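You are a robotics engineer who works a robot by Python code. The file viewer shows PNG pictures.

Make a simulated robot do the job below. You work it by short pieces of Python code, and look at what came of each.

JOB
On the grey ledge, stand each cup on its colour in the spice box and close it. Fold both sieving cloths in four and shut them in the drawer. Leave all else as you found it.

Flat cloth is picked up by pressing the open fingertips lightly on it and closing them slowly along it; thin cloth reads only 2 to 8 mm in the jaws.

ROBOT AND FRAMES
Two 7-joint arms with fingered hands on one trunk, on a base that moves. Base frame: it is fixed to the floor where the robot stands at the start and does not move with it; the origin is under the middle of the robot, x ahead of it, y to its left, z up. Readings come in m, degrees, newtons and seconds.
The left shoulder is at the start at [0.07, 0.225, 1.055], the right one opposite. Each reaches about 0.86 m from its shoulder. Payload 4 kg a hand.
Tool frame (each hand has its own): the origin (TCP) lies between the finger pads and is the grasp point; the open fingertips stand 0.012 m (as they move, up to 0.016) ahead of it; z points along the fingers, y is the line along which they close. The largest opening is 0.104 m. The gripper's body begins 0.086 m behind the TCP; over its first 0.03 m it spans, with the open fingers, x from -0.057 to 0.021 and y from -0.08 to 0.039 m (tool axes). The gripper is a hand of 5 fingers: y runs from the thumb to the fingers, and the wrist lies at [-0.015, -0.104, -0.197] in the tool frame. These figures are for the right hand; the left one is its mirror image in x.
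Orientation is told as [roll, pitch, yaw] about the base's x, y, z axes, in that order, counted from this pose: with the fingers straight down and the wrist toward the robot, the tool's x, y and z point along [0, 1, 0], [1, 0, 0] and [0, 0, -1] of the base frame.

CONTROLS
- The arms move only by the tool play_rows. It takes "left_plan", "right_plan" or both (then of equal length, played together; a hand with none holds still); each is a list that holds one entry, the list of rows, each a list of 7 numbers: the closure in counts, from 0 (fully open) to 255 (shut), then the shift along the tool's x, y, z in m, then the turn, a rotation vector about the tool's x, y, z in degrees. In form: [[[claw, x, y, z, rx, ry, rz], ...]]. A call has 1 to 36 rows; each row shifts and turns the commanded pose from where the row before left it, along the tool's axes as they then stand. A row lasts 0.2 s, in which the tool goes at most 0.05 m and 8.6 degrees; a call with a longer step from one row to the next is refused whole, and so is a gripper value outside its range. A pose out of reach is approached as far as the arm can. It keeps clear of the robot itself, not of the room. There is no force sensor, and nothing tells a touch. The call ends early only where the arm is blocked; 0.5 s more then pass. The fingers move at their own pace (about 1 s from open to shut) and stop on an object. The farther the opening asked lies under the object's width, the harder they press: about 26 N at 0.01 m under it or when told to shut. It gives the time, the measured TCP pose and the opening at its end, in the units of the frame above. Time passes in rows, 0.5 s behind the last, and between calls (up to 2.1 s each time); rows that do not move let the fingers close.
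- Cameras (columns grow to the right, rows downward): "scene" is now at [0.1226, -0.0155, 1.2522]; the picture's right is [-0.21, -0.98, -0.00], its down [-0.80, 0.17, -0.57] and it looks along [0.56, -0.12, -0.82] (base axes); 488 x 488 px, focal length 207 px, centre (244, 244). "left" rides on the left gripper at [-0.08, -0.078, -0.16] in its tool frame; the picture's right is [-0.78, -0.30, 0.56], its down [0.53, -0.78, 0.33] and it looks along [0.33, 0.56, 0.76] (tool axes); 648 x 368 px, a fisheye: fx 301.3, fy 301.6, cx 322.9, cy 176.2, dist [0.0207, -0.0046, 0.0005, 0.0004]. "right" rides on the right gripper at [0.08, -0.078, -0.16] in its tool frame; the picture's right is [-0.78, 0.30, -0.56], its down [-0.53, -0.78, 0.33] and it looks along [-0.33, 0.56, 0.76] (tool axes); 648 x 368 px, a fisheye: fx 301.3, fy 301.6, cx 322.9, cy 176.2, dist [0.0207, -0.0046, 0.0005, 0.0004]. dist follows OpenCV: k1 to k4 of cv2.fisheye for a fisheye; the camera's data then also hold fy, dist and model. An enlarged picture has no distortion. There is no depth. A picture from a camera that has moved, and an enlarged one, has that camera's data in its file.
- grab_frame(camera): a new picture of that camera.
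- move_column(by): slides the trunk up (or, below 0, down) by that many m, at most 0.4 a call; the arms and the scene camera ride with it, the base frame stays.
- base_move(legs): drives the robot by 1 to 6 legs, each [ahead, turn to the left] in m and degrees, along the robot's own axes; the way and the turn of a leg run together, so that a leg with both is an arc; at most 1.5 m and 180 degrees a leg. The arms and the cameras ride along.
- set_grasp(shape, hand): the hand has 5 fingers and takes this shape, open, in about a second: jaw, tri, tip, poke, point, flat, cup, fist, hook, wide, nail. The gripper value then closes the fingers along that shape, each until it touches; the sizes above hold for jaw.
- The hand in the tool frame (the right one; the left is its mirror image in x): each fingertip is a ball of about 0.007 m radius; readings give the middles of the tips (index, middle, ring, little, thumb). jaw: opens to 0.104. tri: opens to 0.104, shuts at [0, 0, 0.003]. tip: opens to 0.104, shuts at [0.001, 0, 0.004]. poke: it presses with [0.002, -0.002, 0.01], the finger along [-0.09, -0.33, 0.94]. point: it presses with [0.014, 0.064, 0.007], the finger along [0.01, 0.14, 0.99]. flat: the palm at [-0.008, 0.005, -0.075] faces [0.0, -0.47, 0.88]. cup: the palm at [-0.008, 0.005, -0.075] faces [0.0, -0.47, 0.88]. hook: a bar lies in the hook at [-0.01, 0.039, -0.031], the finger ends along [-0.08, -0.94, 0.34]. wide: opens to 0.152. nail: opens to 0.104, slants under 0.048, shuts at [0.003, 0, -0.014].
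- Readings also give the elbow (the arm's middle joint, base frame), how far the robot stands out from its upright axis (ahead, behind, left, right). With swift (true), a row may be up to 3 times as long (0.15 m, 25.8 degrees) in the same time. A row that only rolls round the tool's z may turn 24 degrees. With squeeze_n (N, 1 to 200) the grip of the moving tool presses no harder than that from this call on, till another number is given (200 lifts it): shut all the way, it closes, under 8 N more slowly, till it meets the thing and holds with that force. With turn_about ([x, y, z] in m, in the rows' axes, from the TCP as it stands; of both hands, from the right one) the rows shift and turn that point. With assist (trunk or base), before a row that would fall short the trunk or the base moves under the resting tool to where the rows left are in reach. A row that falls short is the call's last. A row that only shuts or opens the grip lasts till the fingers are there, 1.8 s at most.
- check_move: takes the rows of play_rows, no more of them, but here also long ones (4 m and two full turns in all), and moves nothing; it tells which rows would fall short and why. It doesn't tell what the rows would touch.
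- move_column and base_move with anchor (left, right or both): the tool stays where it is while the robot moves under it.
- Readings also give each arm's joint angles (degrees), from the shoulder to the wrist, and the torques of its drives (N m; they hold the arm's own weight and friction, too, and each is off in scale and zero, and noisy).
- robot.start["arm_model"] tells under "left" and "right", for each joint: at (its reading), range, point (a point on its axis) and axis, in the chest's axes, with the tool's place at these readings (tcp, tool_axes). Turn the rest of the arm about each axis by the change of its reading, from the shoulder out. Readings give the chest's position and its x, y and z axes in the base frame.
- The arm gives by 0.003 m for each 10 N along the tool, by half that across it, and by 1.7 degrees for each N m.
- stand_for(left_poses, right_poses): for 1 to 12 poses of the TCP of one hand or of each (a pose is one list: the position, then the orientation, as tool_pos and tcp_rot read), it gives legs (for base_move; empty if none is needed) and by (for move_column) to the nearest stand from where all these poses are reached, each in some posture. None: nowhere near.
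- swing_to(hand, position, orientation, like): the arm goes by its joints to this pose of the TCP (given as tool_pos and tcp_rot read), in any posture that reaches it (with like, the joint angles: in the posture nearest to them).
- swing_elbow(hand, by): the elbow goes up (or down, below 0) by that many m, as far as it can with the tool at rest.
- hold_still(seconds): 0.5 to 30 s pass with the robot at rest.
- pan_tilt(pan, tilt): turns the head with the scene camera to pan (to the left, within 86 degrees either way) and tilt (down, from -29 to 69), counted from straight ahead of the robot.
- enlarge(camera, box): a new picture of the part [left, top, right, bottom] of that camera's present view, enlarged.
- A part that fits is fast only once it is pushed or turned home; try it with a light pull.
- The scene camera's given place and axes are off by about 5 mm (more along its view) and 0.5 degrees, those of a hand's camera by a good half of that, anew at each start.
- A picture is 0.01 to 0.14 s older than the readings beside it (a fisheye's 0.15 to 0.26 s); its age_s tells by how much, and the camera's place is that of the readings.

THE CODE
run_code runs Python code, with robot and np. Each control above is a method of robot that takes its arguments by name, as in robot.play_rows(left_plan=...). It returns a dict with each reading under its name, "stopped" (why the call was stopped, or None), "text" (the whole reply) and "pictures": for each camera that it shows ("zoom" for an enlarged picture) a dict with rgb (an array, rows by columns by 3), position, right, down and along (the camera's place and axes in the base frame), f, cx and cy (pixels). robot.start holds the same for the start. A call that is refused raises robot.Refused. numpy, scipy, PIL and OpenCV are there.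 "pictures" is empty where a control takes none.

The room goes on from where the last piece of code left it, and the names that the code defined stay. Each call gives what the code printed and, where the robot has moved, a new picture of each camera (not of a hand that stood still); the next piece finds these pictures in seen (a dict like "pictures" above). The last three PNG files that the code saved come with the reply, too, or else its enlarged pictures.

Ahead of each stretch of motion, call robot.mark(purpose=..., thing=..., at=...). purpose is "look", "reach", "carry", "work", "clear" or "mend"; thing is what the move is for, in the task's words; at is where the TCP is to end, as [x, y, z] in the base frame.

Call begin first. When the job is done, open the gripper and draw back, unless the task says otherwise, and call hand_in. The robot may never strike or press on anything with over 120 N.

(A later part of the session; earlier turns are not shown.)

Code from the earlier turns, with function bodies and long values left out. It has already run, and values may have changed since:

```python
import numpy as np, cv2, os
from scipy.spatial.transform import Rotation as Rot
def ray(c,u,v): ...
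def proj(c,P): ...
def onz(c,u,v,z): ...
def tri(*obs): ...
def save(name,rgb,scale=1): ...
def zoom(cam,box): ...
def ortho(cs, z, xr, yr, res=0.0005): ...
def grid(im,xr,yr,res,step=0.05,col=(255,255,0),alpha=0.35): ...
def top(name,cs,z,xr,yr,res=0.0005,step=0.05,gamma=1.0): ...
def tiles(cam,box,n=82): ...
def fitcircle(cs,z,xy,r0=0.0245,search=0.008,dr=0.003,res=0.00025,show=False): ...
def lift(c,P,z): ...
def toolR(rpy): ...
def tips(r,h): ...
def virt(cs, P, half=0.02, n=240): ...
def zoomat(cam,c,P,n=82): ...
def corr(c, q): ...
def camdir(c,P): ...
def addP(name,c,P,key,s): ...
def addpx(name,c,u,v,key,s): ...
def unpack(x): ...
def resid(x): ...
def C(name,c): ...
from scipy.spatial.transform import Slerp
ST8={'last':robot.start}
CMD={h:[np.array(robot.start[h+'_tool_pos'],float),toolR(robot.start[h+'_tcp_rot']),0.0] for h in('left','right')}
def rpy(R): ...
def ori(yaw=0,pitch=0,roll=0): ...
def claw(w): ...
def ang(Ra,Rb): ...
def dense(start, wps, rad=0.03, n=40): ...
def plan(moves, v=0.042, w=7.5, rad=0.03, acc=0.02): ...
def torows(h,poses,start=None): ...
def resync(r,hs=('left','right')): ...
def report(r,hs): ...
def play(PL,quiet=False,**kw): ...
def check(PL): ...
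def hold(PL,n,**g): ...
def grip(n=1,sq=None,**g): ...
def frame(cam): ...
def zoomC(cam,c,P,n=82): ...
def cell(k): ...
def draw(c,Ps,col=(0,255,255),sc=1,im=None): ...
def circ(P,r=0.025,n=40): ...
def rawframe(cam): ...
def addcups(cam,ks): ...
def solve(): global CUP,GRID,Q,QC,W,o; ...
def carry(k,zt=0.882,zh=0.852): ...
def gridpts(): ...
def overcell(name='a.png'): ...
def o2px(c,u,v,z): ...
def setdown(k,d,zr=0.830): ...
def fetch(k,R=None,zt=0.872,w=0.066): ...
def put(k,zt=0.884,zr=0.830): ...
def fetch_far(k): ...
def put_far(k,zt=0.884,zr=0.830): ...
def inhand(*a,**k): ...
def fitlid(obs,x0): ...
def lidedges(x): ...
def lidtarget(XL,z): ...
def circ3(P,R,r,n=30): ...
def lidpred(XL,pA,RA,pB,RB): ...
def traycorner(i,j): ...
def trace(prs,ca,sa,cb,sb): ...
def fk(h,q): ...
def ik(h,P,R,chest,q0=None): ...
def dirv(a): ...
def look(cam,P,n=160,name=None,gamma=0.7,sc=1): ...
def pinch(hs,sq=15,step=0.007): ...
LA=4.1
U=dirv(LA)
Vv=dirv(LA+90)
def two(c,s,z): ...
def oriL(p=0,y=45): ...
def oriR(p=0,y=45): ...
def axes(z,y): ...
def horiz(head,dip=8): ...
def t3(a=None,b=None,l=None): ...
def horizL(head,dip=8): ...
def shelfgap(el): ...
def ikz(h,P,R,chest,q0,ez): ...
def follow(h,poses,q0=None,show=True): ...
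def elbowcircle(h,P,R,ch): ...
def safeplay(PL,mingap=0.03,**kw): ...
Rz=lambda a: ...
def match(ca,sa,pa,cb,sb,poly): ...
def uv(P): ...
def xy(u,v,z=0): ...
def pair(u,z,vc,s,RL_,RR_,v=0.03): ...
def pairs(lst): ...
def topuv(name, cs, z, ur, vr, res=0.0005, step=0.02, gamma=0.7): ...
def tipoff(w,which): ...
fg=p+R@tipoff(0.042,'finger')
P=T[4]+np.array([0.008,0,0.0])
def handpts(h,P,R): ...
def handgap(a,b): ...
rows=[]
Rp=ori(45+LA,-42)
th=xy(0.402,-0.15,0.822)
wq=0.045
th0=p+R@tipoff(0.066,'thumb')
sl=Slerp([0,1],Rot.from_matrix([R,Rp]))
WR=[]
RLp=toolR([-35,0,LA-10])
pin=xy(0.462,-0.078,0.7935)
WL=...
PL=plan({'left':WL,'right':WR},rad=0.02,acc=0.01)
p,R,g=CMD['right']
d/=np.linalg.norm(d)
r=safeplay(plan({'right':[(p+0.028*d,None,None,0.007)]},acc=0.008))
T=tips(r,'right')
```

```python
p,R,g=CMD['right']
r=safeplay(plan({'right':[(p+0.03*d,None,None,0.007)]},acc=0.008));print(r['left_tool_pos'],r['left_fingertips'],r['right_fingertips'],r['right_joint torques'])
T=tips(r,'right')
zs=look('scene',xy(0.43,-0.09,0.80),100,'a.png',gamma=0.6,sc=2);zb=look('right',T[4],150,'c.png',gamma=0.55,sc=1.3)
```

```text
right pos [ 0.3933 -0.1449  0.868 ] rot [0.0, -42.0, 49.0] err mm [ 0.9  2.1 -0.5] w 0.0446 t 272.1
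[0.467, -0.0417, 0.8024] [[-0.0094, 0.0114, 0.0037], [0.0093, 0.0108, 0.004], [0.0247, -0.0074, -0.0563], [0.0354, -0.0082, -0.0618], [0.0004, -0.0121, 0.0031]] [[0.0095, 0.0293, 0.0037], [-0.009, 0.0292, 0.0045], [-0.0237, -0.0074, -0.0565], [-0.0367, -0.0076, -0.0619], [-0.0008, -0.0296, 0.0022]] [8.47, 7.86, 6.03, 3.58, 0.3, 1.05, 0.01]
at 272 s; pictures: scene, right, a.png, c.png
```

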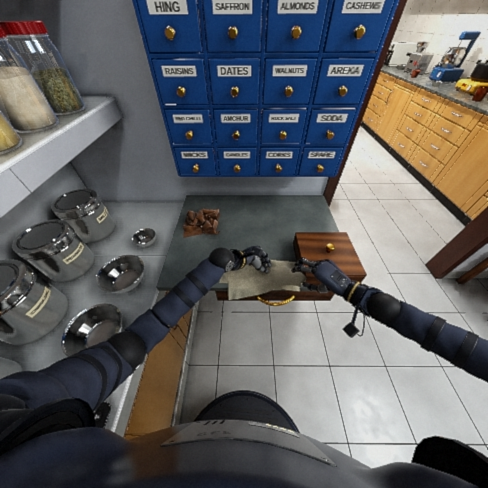

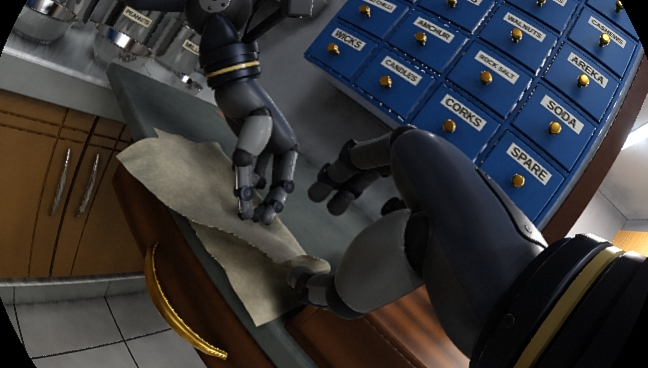

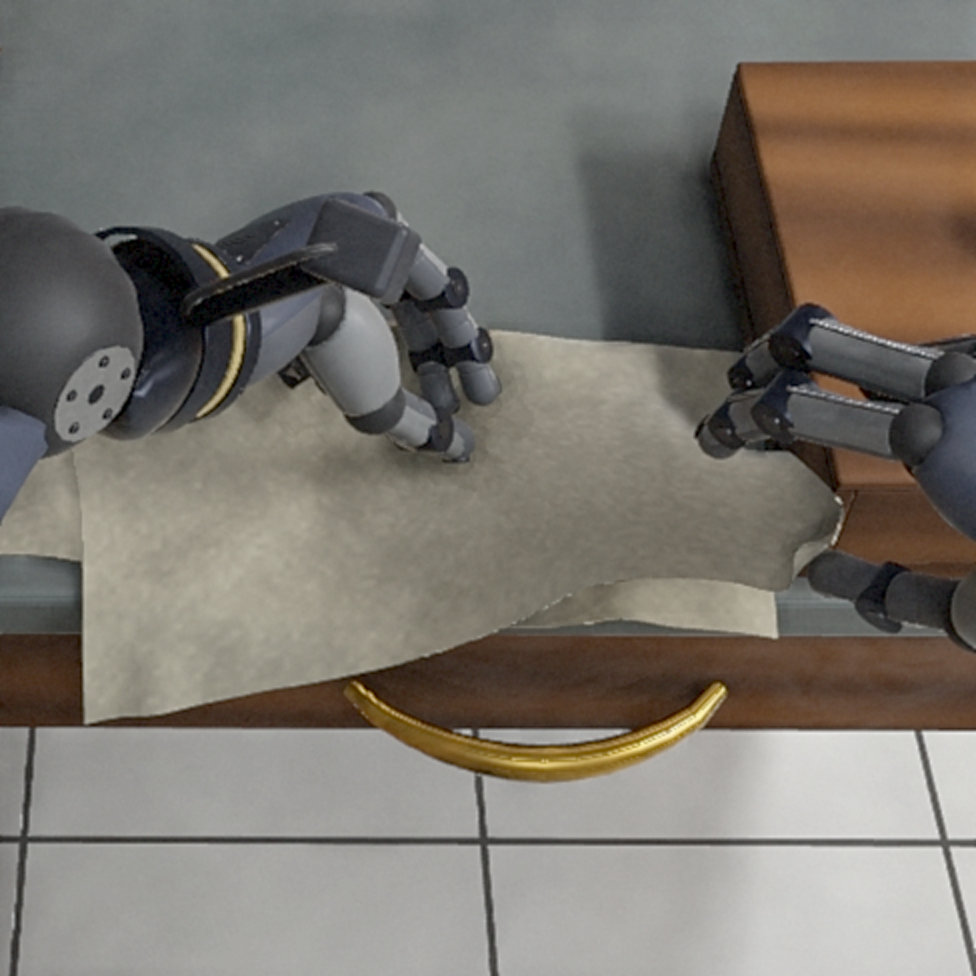

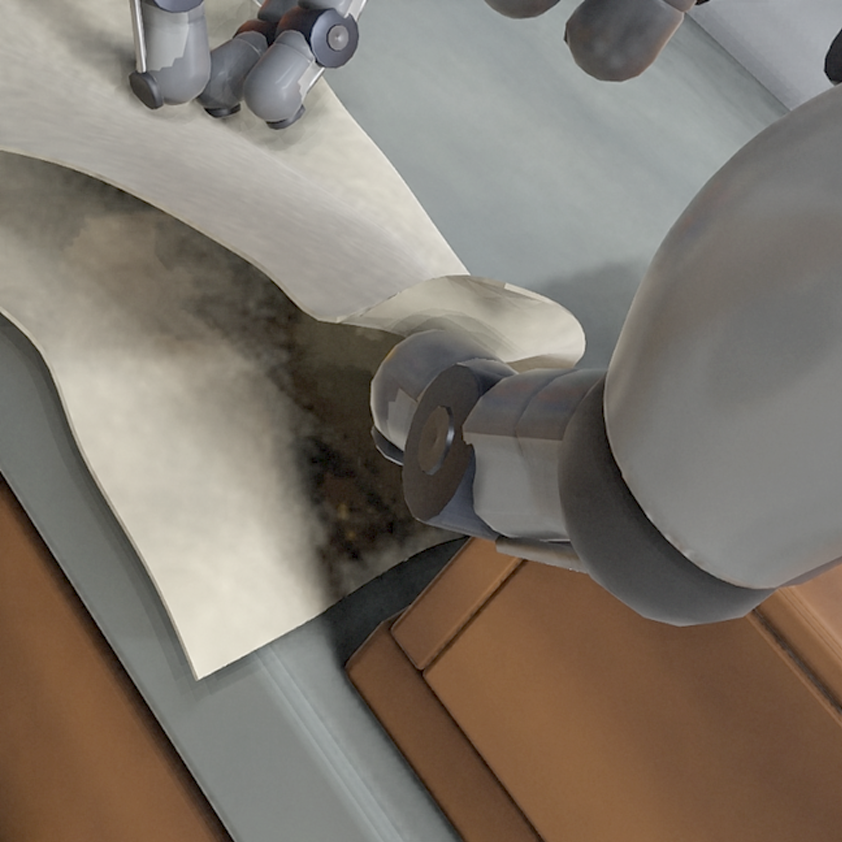

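```python
p,R,g=CMD['right'];pl,Rl0,gl=CMD['left']
robot.mark(purpose='mend',thing='beige sieving cloth',at=xy(0.36,0.06,0.79).tolist())
PL=plan({'right':[(p-0.02*d,None,None,0.015),(p-0.035*d+[0,0,0.005],None,None,0.015)],'left':[(pl+[0,0,0.004],None,None,0.015),(pl+[0,0.01,0.05],None,None,0.02)]},acc=0.01)
r=safeplay(PL)
RLo=toolR([-10,-50,-20])
r=safeplay(plan({'left':[(xy(0.37,0.06,0.865),toolR([-20,-30,-15]),claw(0.03)),(xy(0.30,0.10,0.84),RLo,claw(0.04))]},rad=0.04))
za=look('scene',xy(0.43,0.0,0.79),110,'a.png',gamma=0.6,sc=2);P=xy(0.37,0.06,0.785)
zl=look('left',P,200,'b.png',gamma=0.7,sc=1.5);zb=look('right',P,120,'c.png',gamma=0.6,sc=1.5)
```

```text
elbow gap predicted 0.253, worst posture 0.109, end elbow [0.14 0.29 0.92] [ 28.  13. -38.  93.  31. -58.  45.]
  right pos [ 0.4122 -0.1209  0.8578] rot [0.1, -41.8, 49.0] err mm [ 0.2  1.2 -0.8] w 0.0449 t 274.4
  left pos [ 0.4665 -0.0305  0.8467] rot [-35.0, -0.1, -6.0] err mm [ 0.1  0.3 -0.3] w 0.0083 t 274.4
  left elbow [0.137, 0.29, 0.924] gap 0.253
elbow gap predicted 0.171, worst posture 0.035, end elbow [-0.17  0.37  0.94] [-32.  27. -15. 122.  -8.   5.  28.]
  left pos [0.2927 0.1219 0.8397] rot [-9.7, -49.9, -20.2] err mm [ 0.6  0.7 -0.3] w 0.0393 t 276.7
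  left elbow [-0.168, 0.37, 0.94] gap 0.176
at 277 s; pictures: scene, right, left, a.png, b.png, c.png
```

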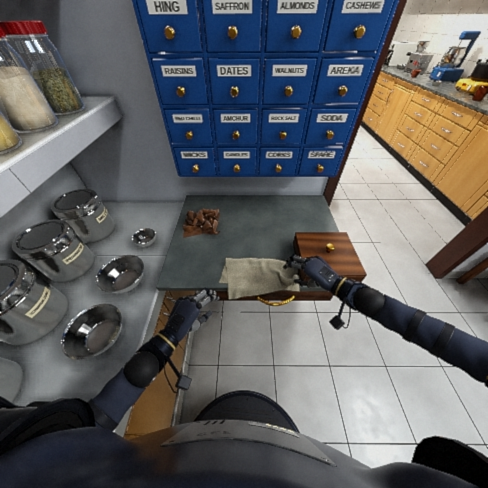

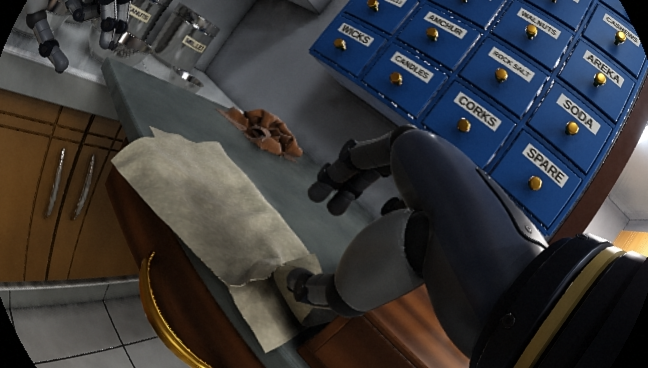

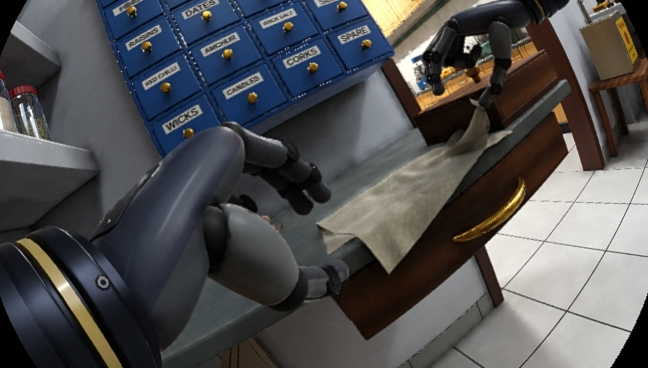

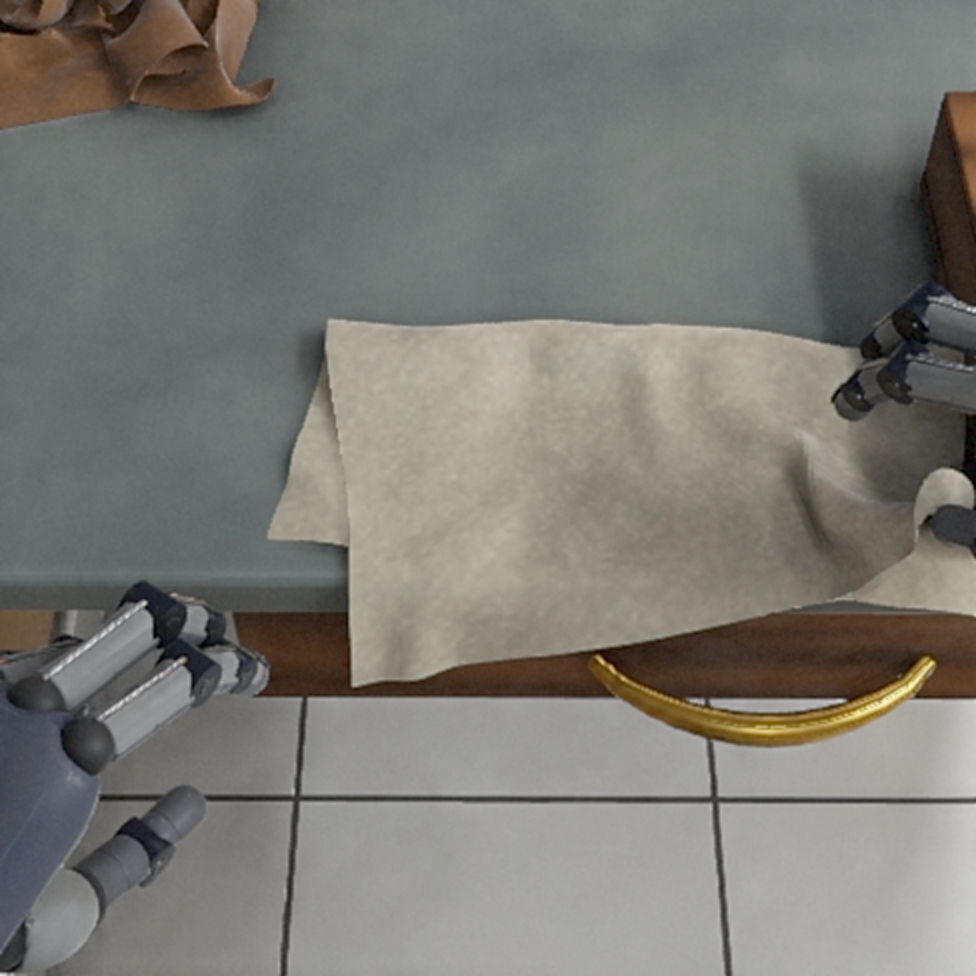

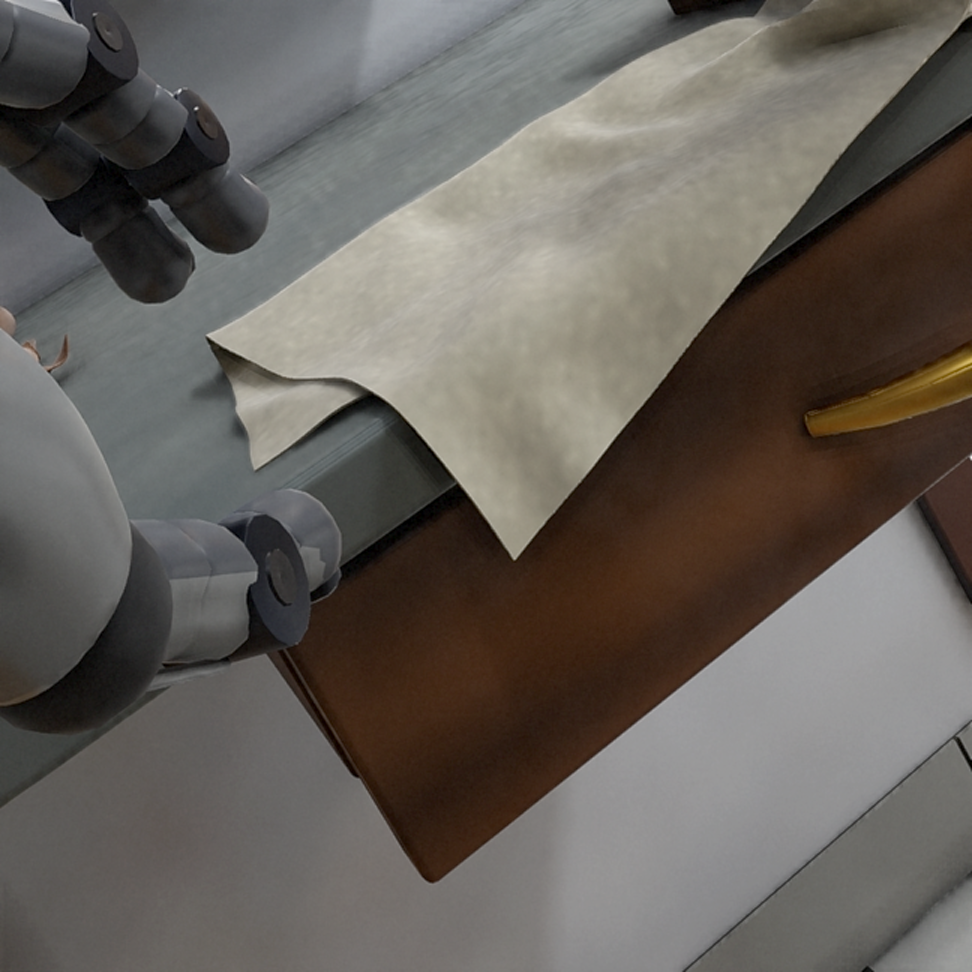

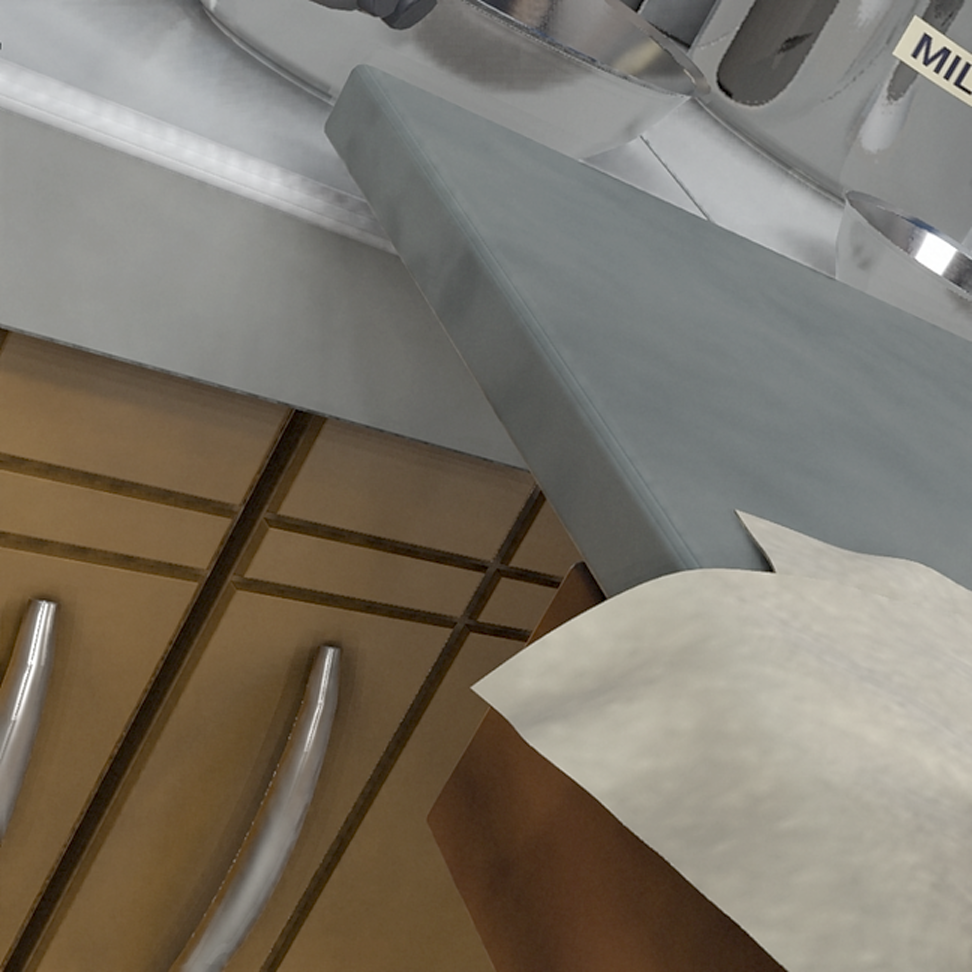

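```python
cs=frame('scene');cl=frame('left');cr=frame('right')
save('s.png',255*(cs['rgb']/255.)**0.8,2)
save('l.png',255*(cl['rgb']/255.)**0.7,1.5)
save('r.png',255*(cr['rgb']/255.)**0.7,1.5)
r=ST8['last'];print(r['text'])
```

```text
clock: 276.7
left_tool_pos: [0.2927, 0.1219, 0.8397]
left_tcp_rot: [-9.7, -49.9, -20.2]
left_grip_width: 0.0393
left_shape: tri
left_fingertips: [[-0.0084, 0.027, 0.0041], [0.0084, 0.0267, 0.0041], [0.0247, -0.0074, -0.0563], [0.0354, -0.0082, -0.0618], [0.0005, -0.027, 0.0033]]
left_joint angles: [-31.7, 27.0, -15.0, 121.6, -11.3, 4.7, 31.3]
left_joint torques: [-0.46, 1.94, 2.25, 7.94, 0.17, 1.0, -0.01]
left_elbow: [-0.168, 0.37, 0.94]
right_tool_pos: [0.4121, -0.1211, 0.8578]
right_tcp_rot: [0.1, -41.8, 49.0]
right_grip_width: 0.0449
right_shape: tri
right_fingertips: [[0.0095, 0.0293, 0.0037], [-0.009, 0.0292, 0.0045], [-0.0237, -0.0074, -0.0565], [-0.0367, -0.0076, -0.0619], [0.0001, -0.031, 0.0034]]
right_joint angles: [27.4, 56.3, -60.8, 105.7, 18.2, 5.5, 33.4]
right_joint torques: [8.98, 5.68, 6.43, 4.31, 0.28, 0.95, -0.06]
right_elbow: [0.07, -0.49, 1.031]
left joints allow a turn about the tool's z of: [260.0, -40.0]
trunk travel left (down, up): [-0.698, 0.242]
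robot x, y, heading: [-0.0981, 0.0033, 0.3]
stands out: [0.55, 0.27, 0.44, 0.57]
chest position: [-0.0994, -0.0001, 1.2024]
chest axes: [[1.0, -0.0008, -0.0001], [0.0008, 1.0, 0.0001], [0.0001, -0.0001, 1.0]]
head pan, tilt: [4.1, 48.0]
at 277 s; pictures: s.png, l.png, r.png
```

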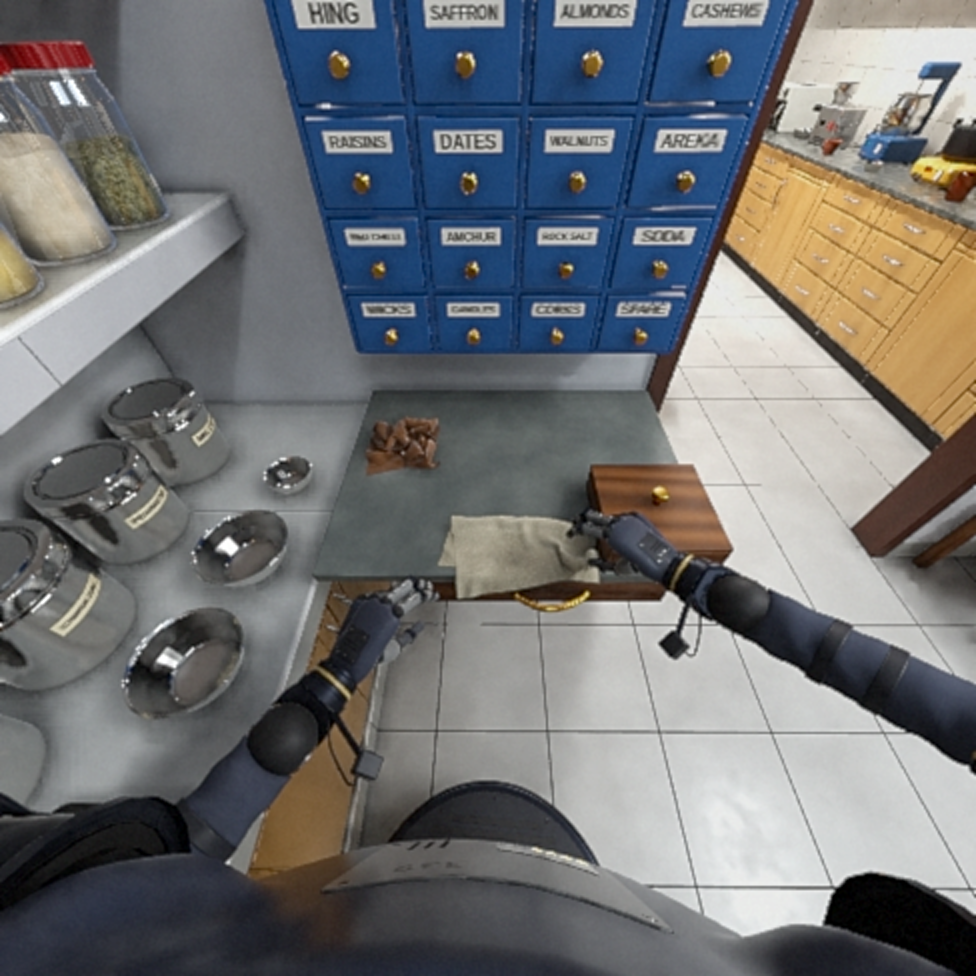

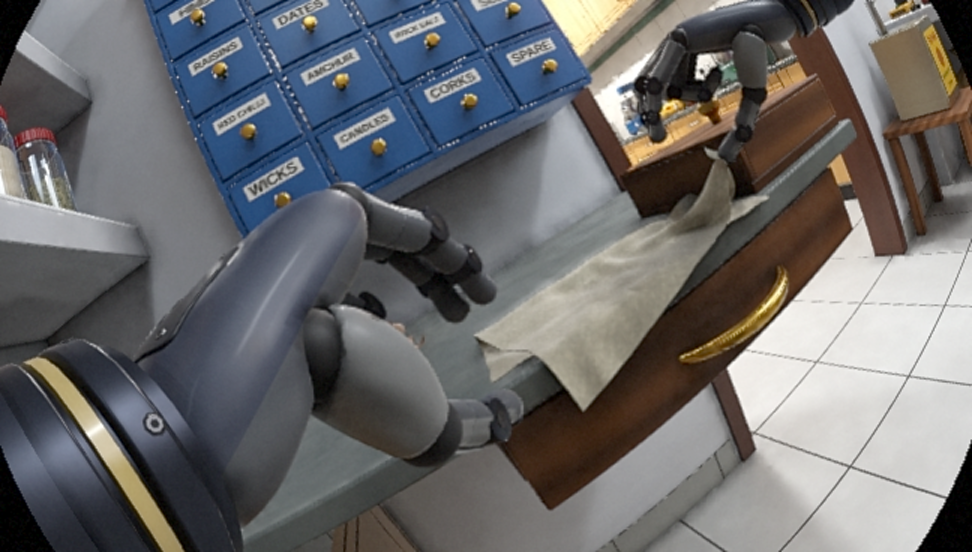

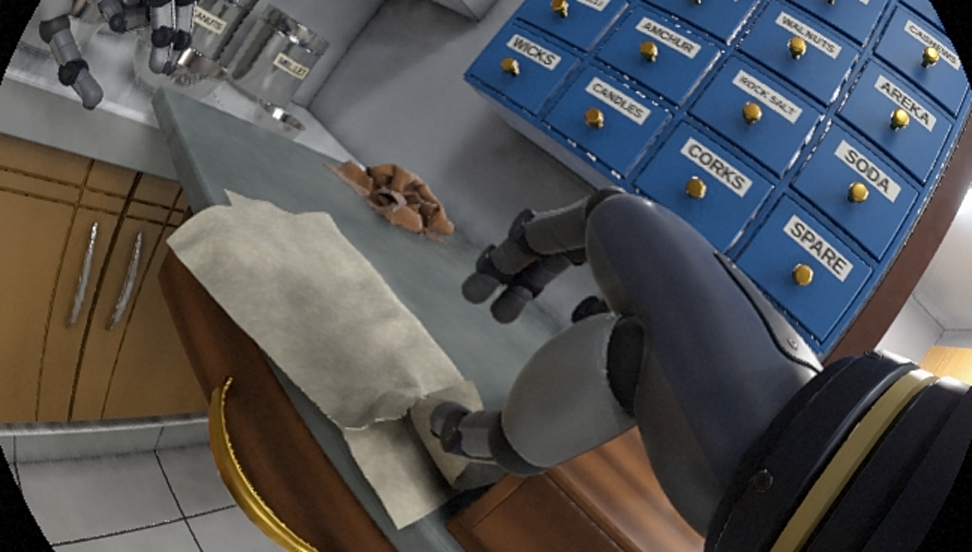

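```python
r=ST8['last'];th=tips(r,'right')[4];print(th,uv(th))
z1=look('left',th,70,'z1.png',0.6,1.5)
z2=look('right',th,130,'z2.png',0.6,1.5)
z3=look('scene',th,60,'z3.png',0.6,1.5)
print(z1['rgb'].shape,z2['rgb'].shape,z3['rgb'].shape)
```

```text
[ 0.3983 -0.1368  0.8346] [ 0.3875 -0.1649]
(648, 648, 3) (648, 648, 3) (488, 488, 3)
at 277 s; pictures: z1.png, z2.png, z3.png
```

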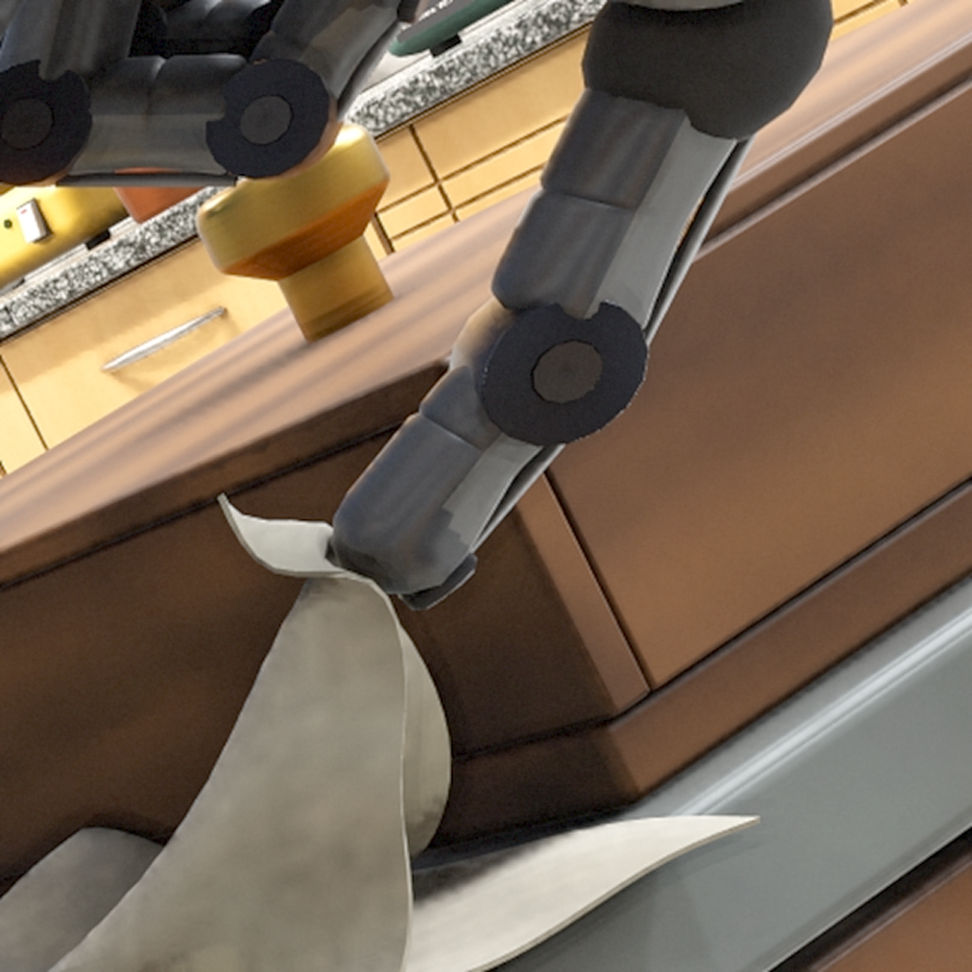

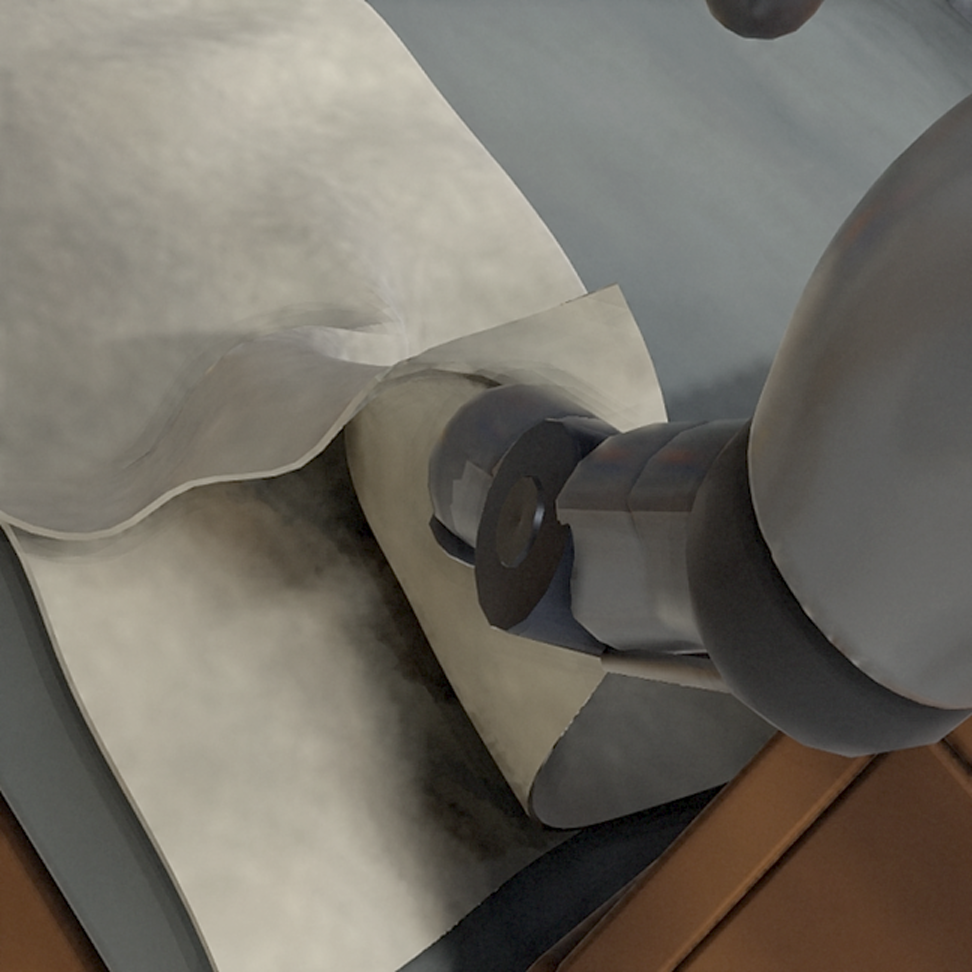

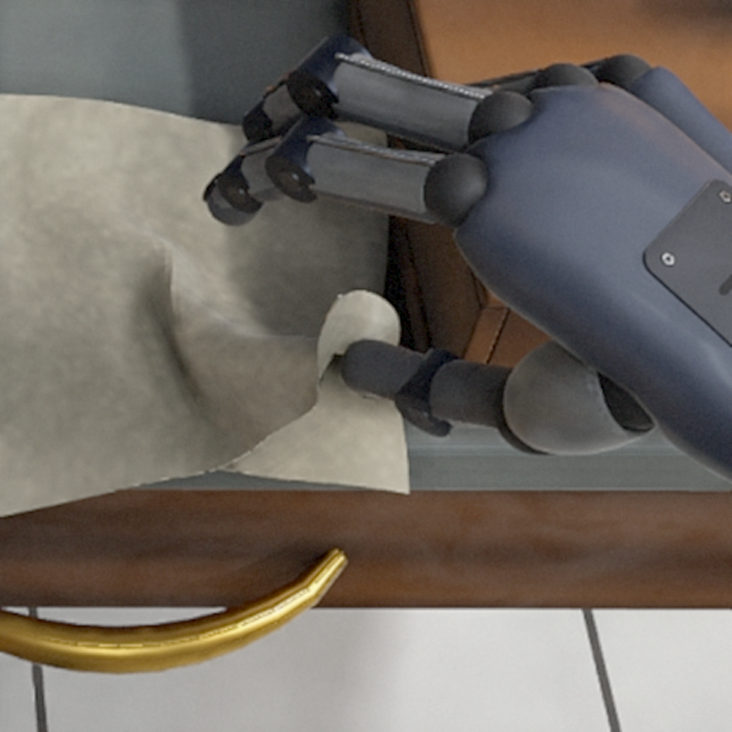

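```python
P0=xy(0.39,0.08,0.78)
za=look('scene',P0,70,'za.png',0.7,2)
zl=look('left',P0,150,'zl.png',0.7,1.5)
zb=look('right',P0,110,'zb.png',0.7,1.5)
```

```text
at 277 s; pictures: za.png, zl.png, zb.png
```

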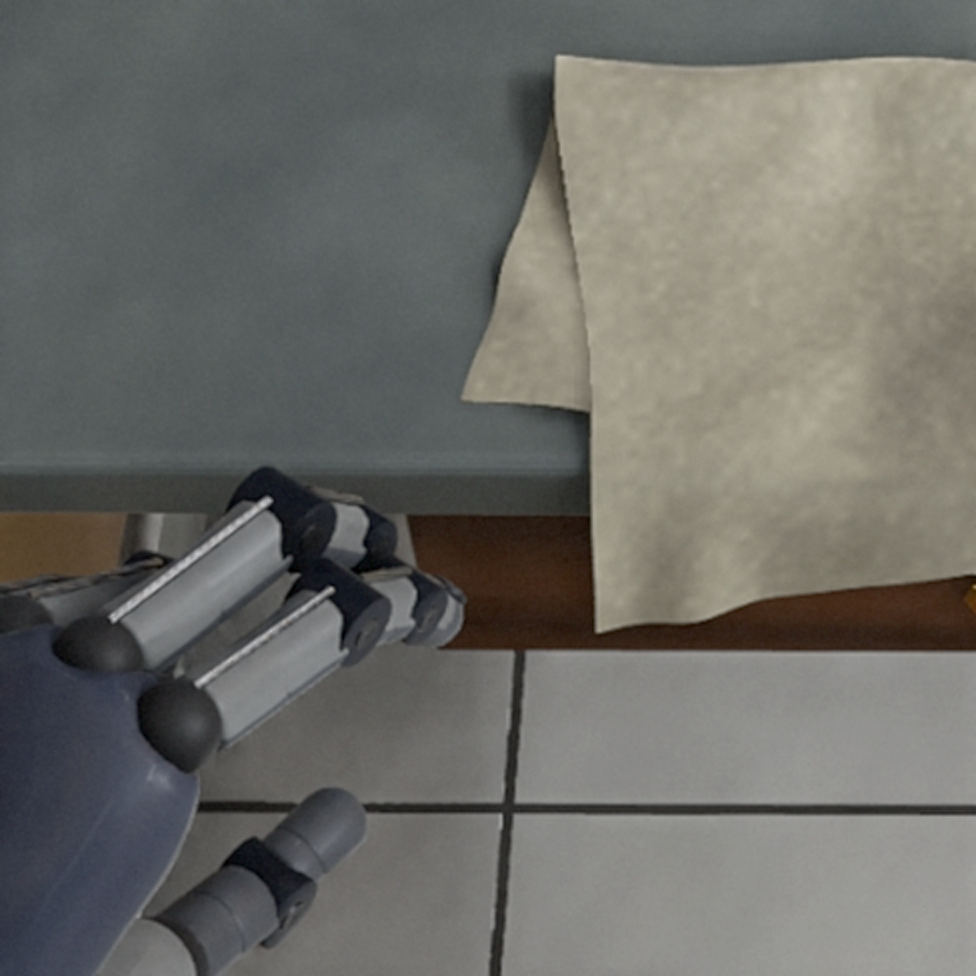

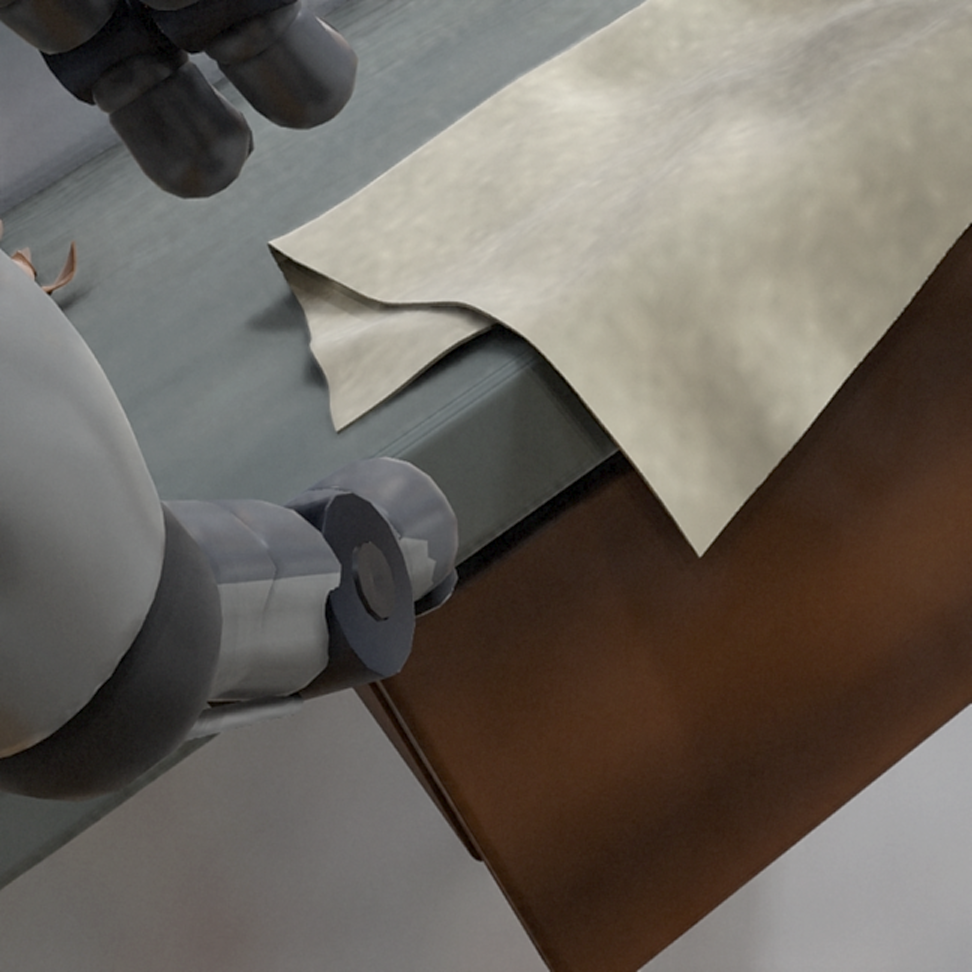

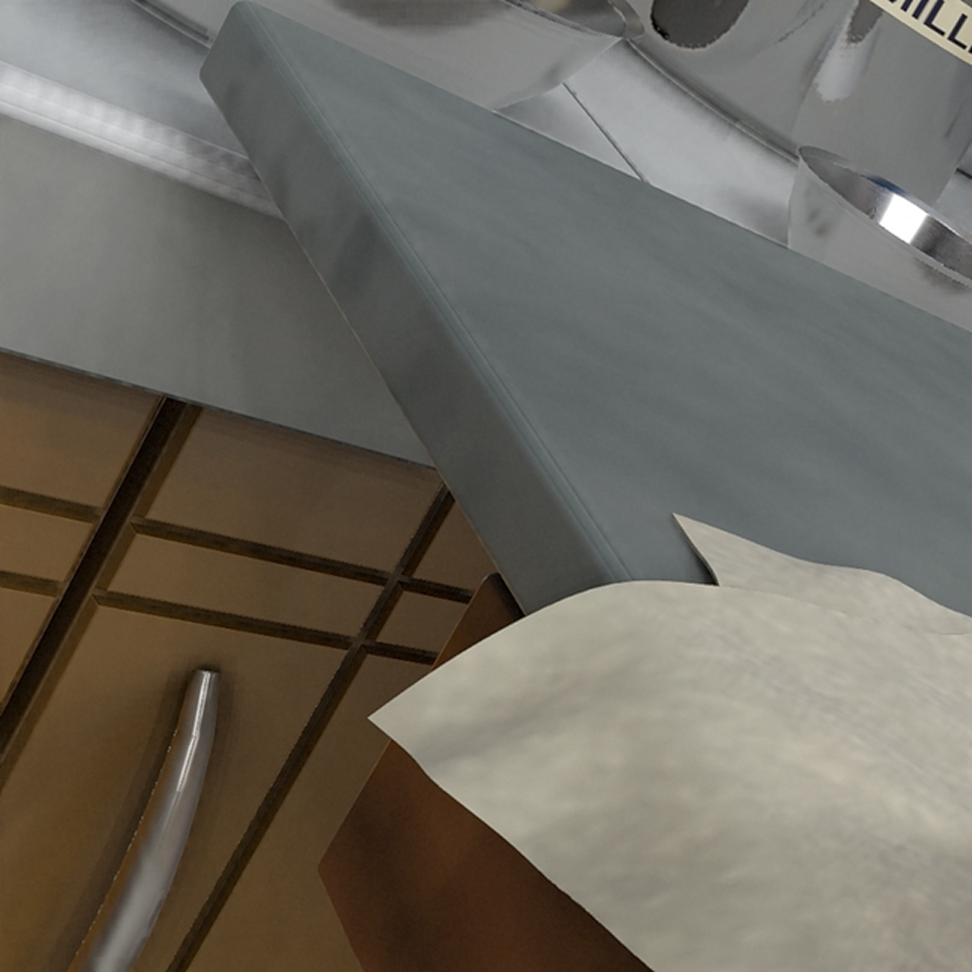

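```python
TL=t3((597,632),(369,718),(701,557));print('TL',uv(TL))
BL=t3((462,400),(673,513),(338,432));print('BL',uv(BL))
CL=t3((556,56),None,(269,244));print('crease L',uv(CL))
# hems: match curves between scene and left pictures
def curve3(ca,pa,sa,cb,poly,sb):
    out=[]
    poly=np.array(poly,float);t=np.linspace(0,len(poly)-1,400);pp=np.c_[np.interp(t,range(len(poly)),poly[:,0]),np.interp(t,range(len(poly)),poly[:,1])]
    for p in pa:
        best=None
        for q in pp:
            X,e=tri((ca,p[0]/sa,p[1]/sa),(cb,q[0]/sb,q[1]/sb));e=np.max(np.abs(e))
            if best is None or e<best[0]: best=(e,X)
        out.append(best[1]);print(p,np.round(uv(best[1]),4),round(best[1][2],4),round(best[0],4))
    return out
print('left hem');h1=curve3(za,[(595,580),(593,520),(591,460),(590,400)],2,zl,[(701,557),(660,503),(620,448),(575,392),(535,348),(500,322),(465,305),(400,303)],1.5)
print('front hem');h2=curve3(za,[(700,622),(770,598),(870,586),(970,576)],2,zb,[(369,718),(400,745),(435,783),(500,838),(580,905),(655,970)],1.5)
```

```text
[0.3604 0.0832 0.7511] [0.0009, 0.0008, 0.001]
TL [0.3654 0.0572]
[0.4032 0.121  0.7856] [0.0009, 0.0008, 0.001]
BL [0.4108 0.0918]
[0.5058 0.1097 0.7972] [0.0005, 0.0005]
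crease L [0.5123 0.0733]
left hem
(595, 580) [0.3743 0.057 ] 0.7628 0.0
(593, 520) [0.3832 0.0572] 0.7767 0.0
(591, 460) [0.3948 0.0579] 0.7855 0.0
(590, 400) [0.41   0.0589] 0.7887 0.0
front hem
(700, 622) [0.3654 0.0307] 0.7583 0.0
(770, 598) [0.3718 0.0135] 0.759 0.0
(870, 586) [ 0.3709 -0.0113] 0.7671 0.0
(970, 576) [ 0.3653 -0.0348] 0.7798 0.0016
at 277 s; pictures: none, as the robot has not moved
```

```python
RS=ori(-40,-58)
def thumbat(P,R,w): return P-R@tipoff(w,'thumb')
Pf=xy(0.373,0.038,0.789)
wp=[(thumbat(xy(0.368,0.095,0.757),RS,0.06),RS,claw(0.06),None),
    (thumbat(xy(0.381,0.070,0.752),RS,0.06),RS,claw(0.06),0.014),
    (thumbat(xy(0.381,0.045,0.754),RS,0.06),RS,claw(0.06),0.010),
    (thumbat(xy(0.371,0.042,0.775),RS,0.024),RS,claw(0.024),0.006)]
PL=plan({'left':wp},rad=0.008)
print(len(PL['left']),uv(wp[-1][0]),wp[-1][0][2])
robot.mark(purpose='mend',thing='beige sieving cloth',at=list(map(float,wp[-1][0])))
r=safeplay(PL,squeeze_n=10)
T=tips(r,'left');print([ (np.round(uv(t),3),round(t[2],3)) for t in T])
P0=xy(0.375,0.04,0.785)
za=look('scene',P0,60,'za.png',0.7,1.5)
zl=look('left',P0,150,'zl.png',0.7,1.2)
zb=look('right',P0,90,'zb.png',0.7,1.2)
```

```text
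11 [0.3765 0.0366] 0.7925966877668251
elbow gap predicted 0.180, worst posture 0.055, end elbow [-0.05  0.35  0.9 ] [ -8.  25. -28.  95. -15.  22.  32.]
  left pos [0.3732 0.0643 0.7916] rot [0.3, -57.8, -40.3] err mm [ 0.3  0.8 -1. ] w 0.0373 t 279.4
  left elbow [-0.051, 0.356, 0.9] gap 0.222
[(array([0.382, 0.02 ]), np.float64(0.81)), (array([0.395, 0.032]), np.float64(0.811)), (array([0.358, 0.091]), np.float64(0.815)), (array([0.361, 0.102]), np.float64(0.818)), (array([0.368, 0.046]), np.float64(0.767))]
at 280 s; pictures: scene, left, za.png, zl.png, zb.png
```

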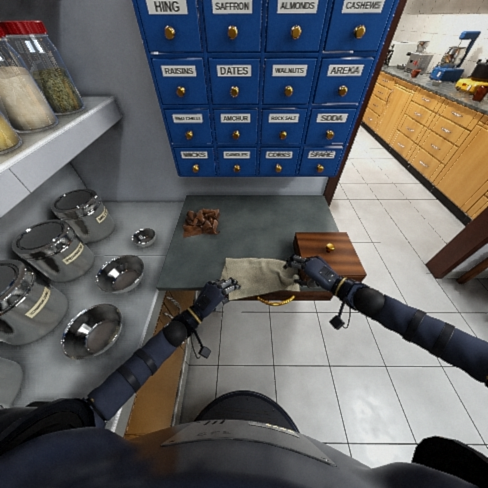

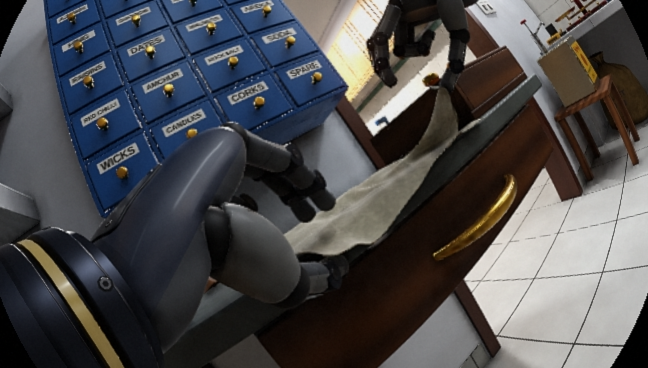

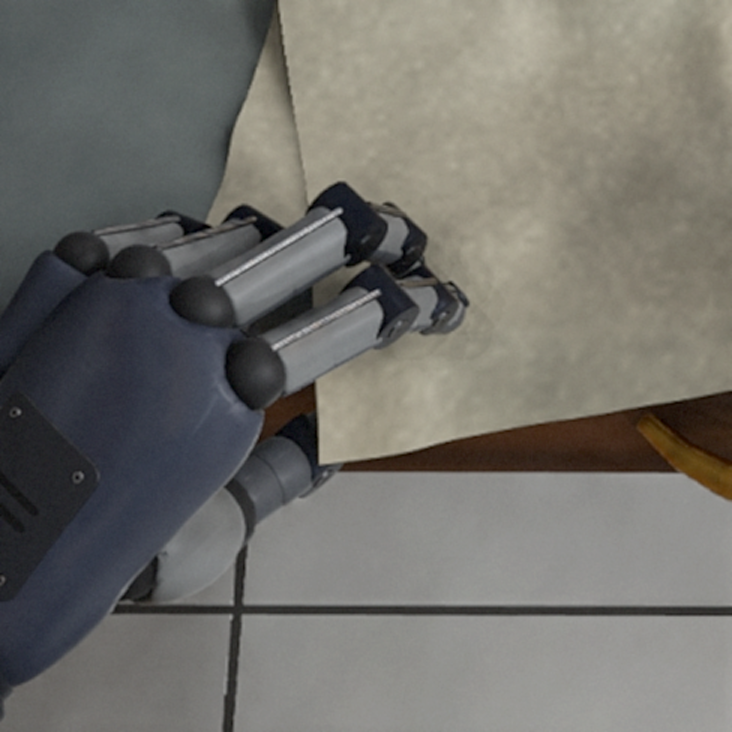

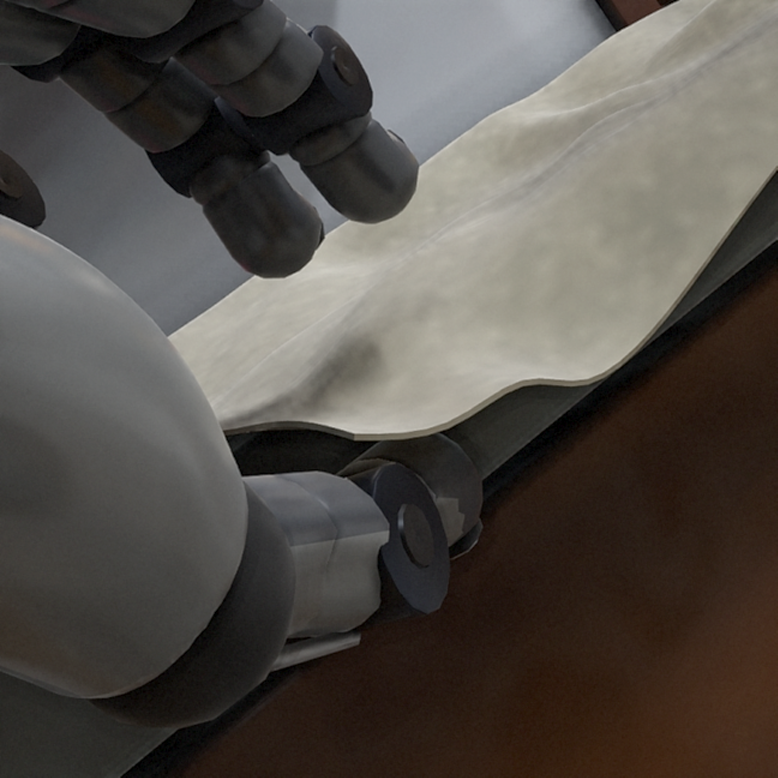

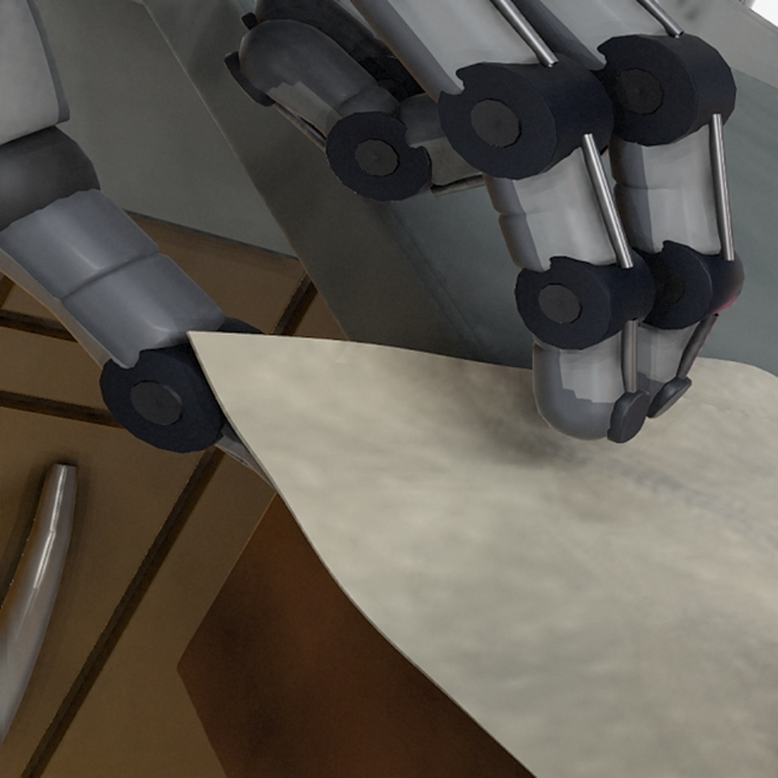

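```python
r=pinch(['left'],sq=10)
za=look('scene',xy(0.44,-0.05,0.79),130,'za.png',0.7,2)
zl=look('left',CMD['left'][0],130,'zl.png',0.7,1.2)
zb=look('right',xy(0.42,-0.12,0.79),300,'zb.png',0.7,1.5)
```

```text
left pos [0.3735 0.0642 0.7918] rot [0.2, -57.9, -40.2] err mm [ 0.6  0.7 -0.8] w 0.0 t 282.2
left [[-0.0094, 0.0048, 0.0058], [0.0082, 0.0058, 0.0042], [0.0248, -0.007, -0.0555], [0.0358, -0.0081, -0.0609], [-0.0002, -0.0092, 0.0028]]
at 284 s; pictures: scene, left, za.png, zl.png, zb.png
```

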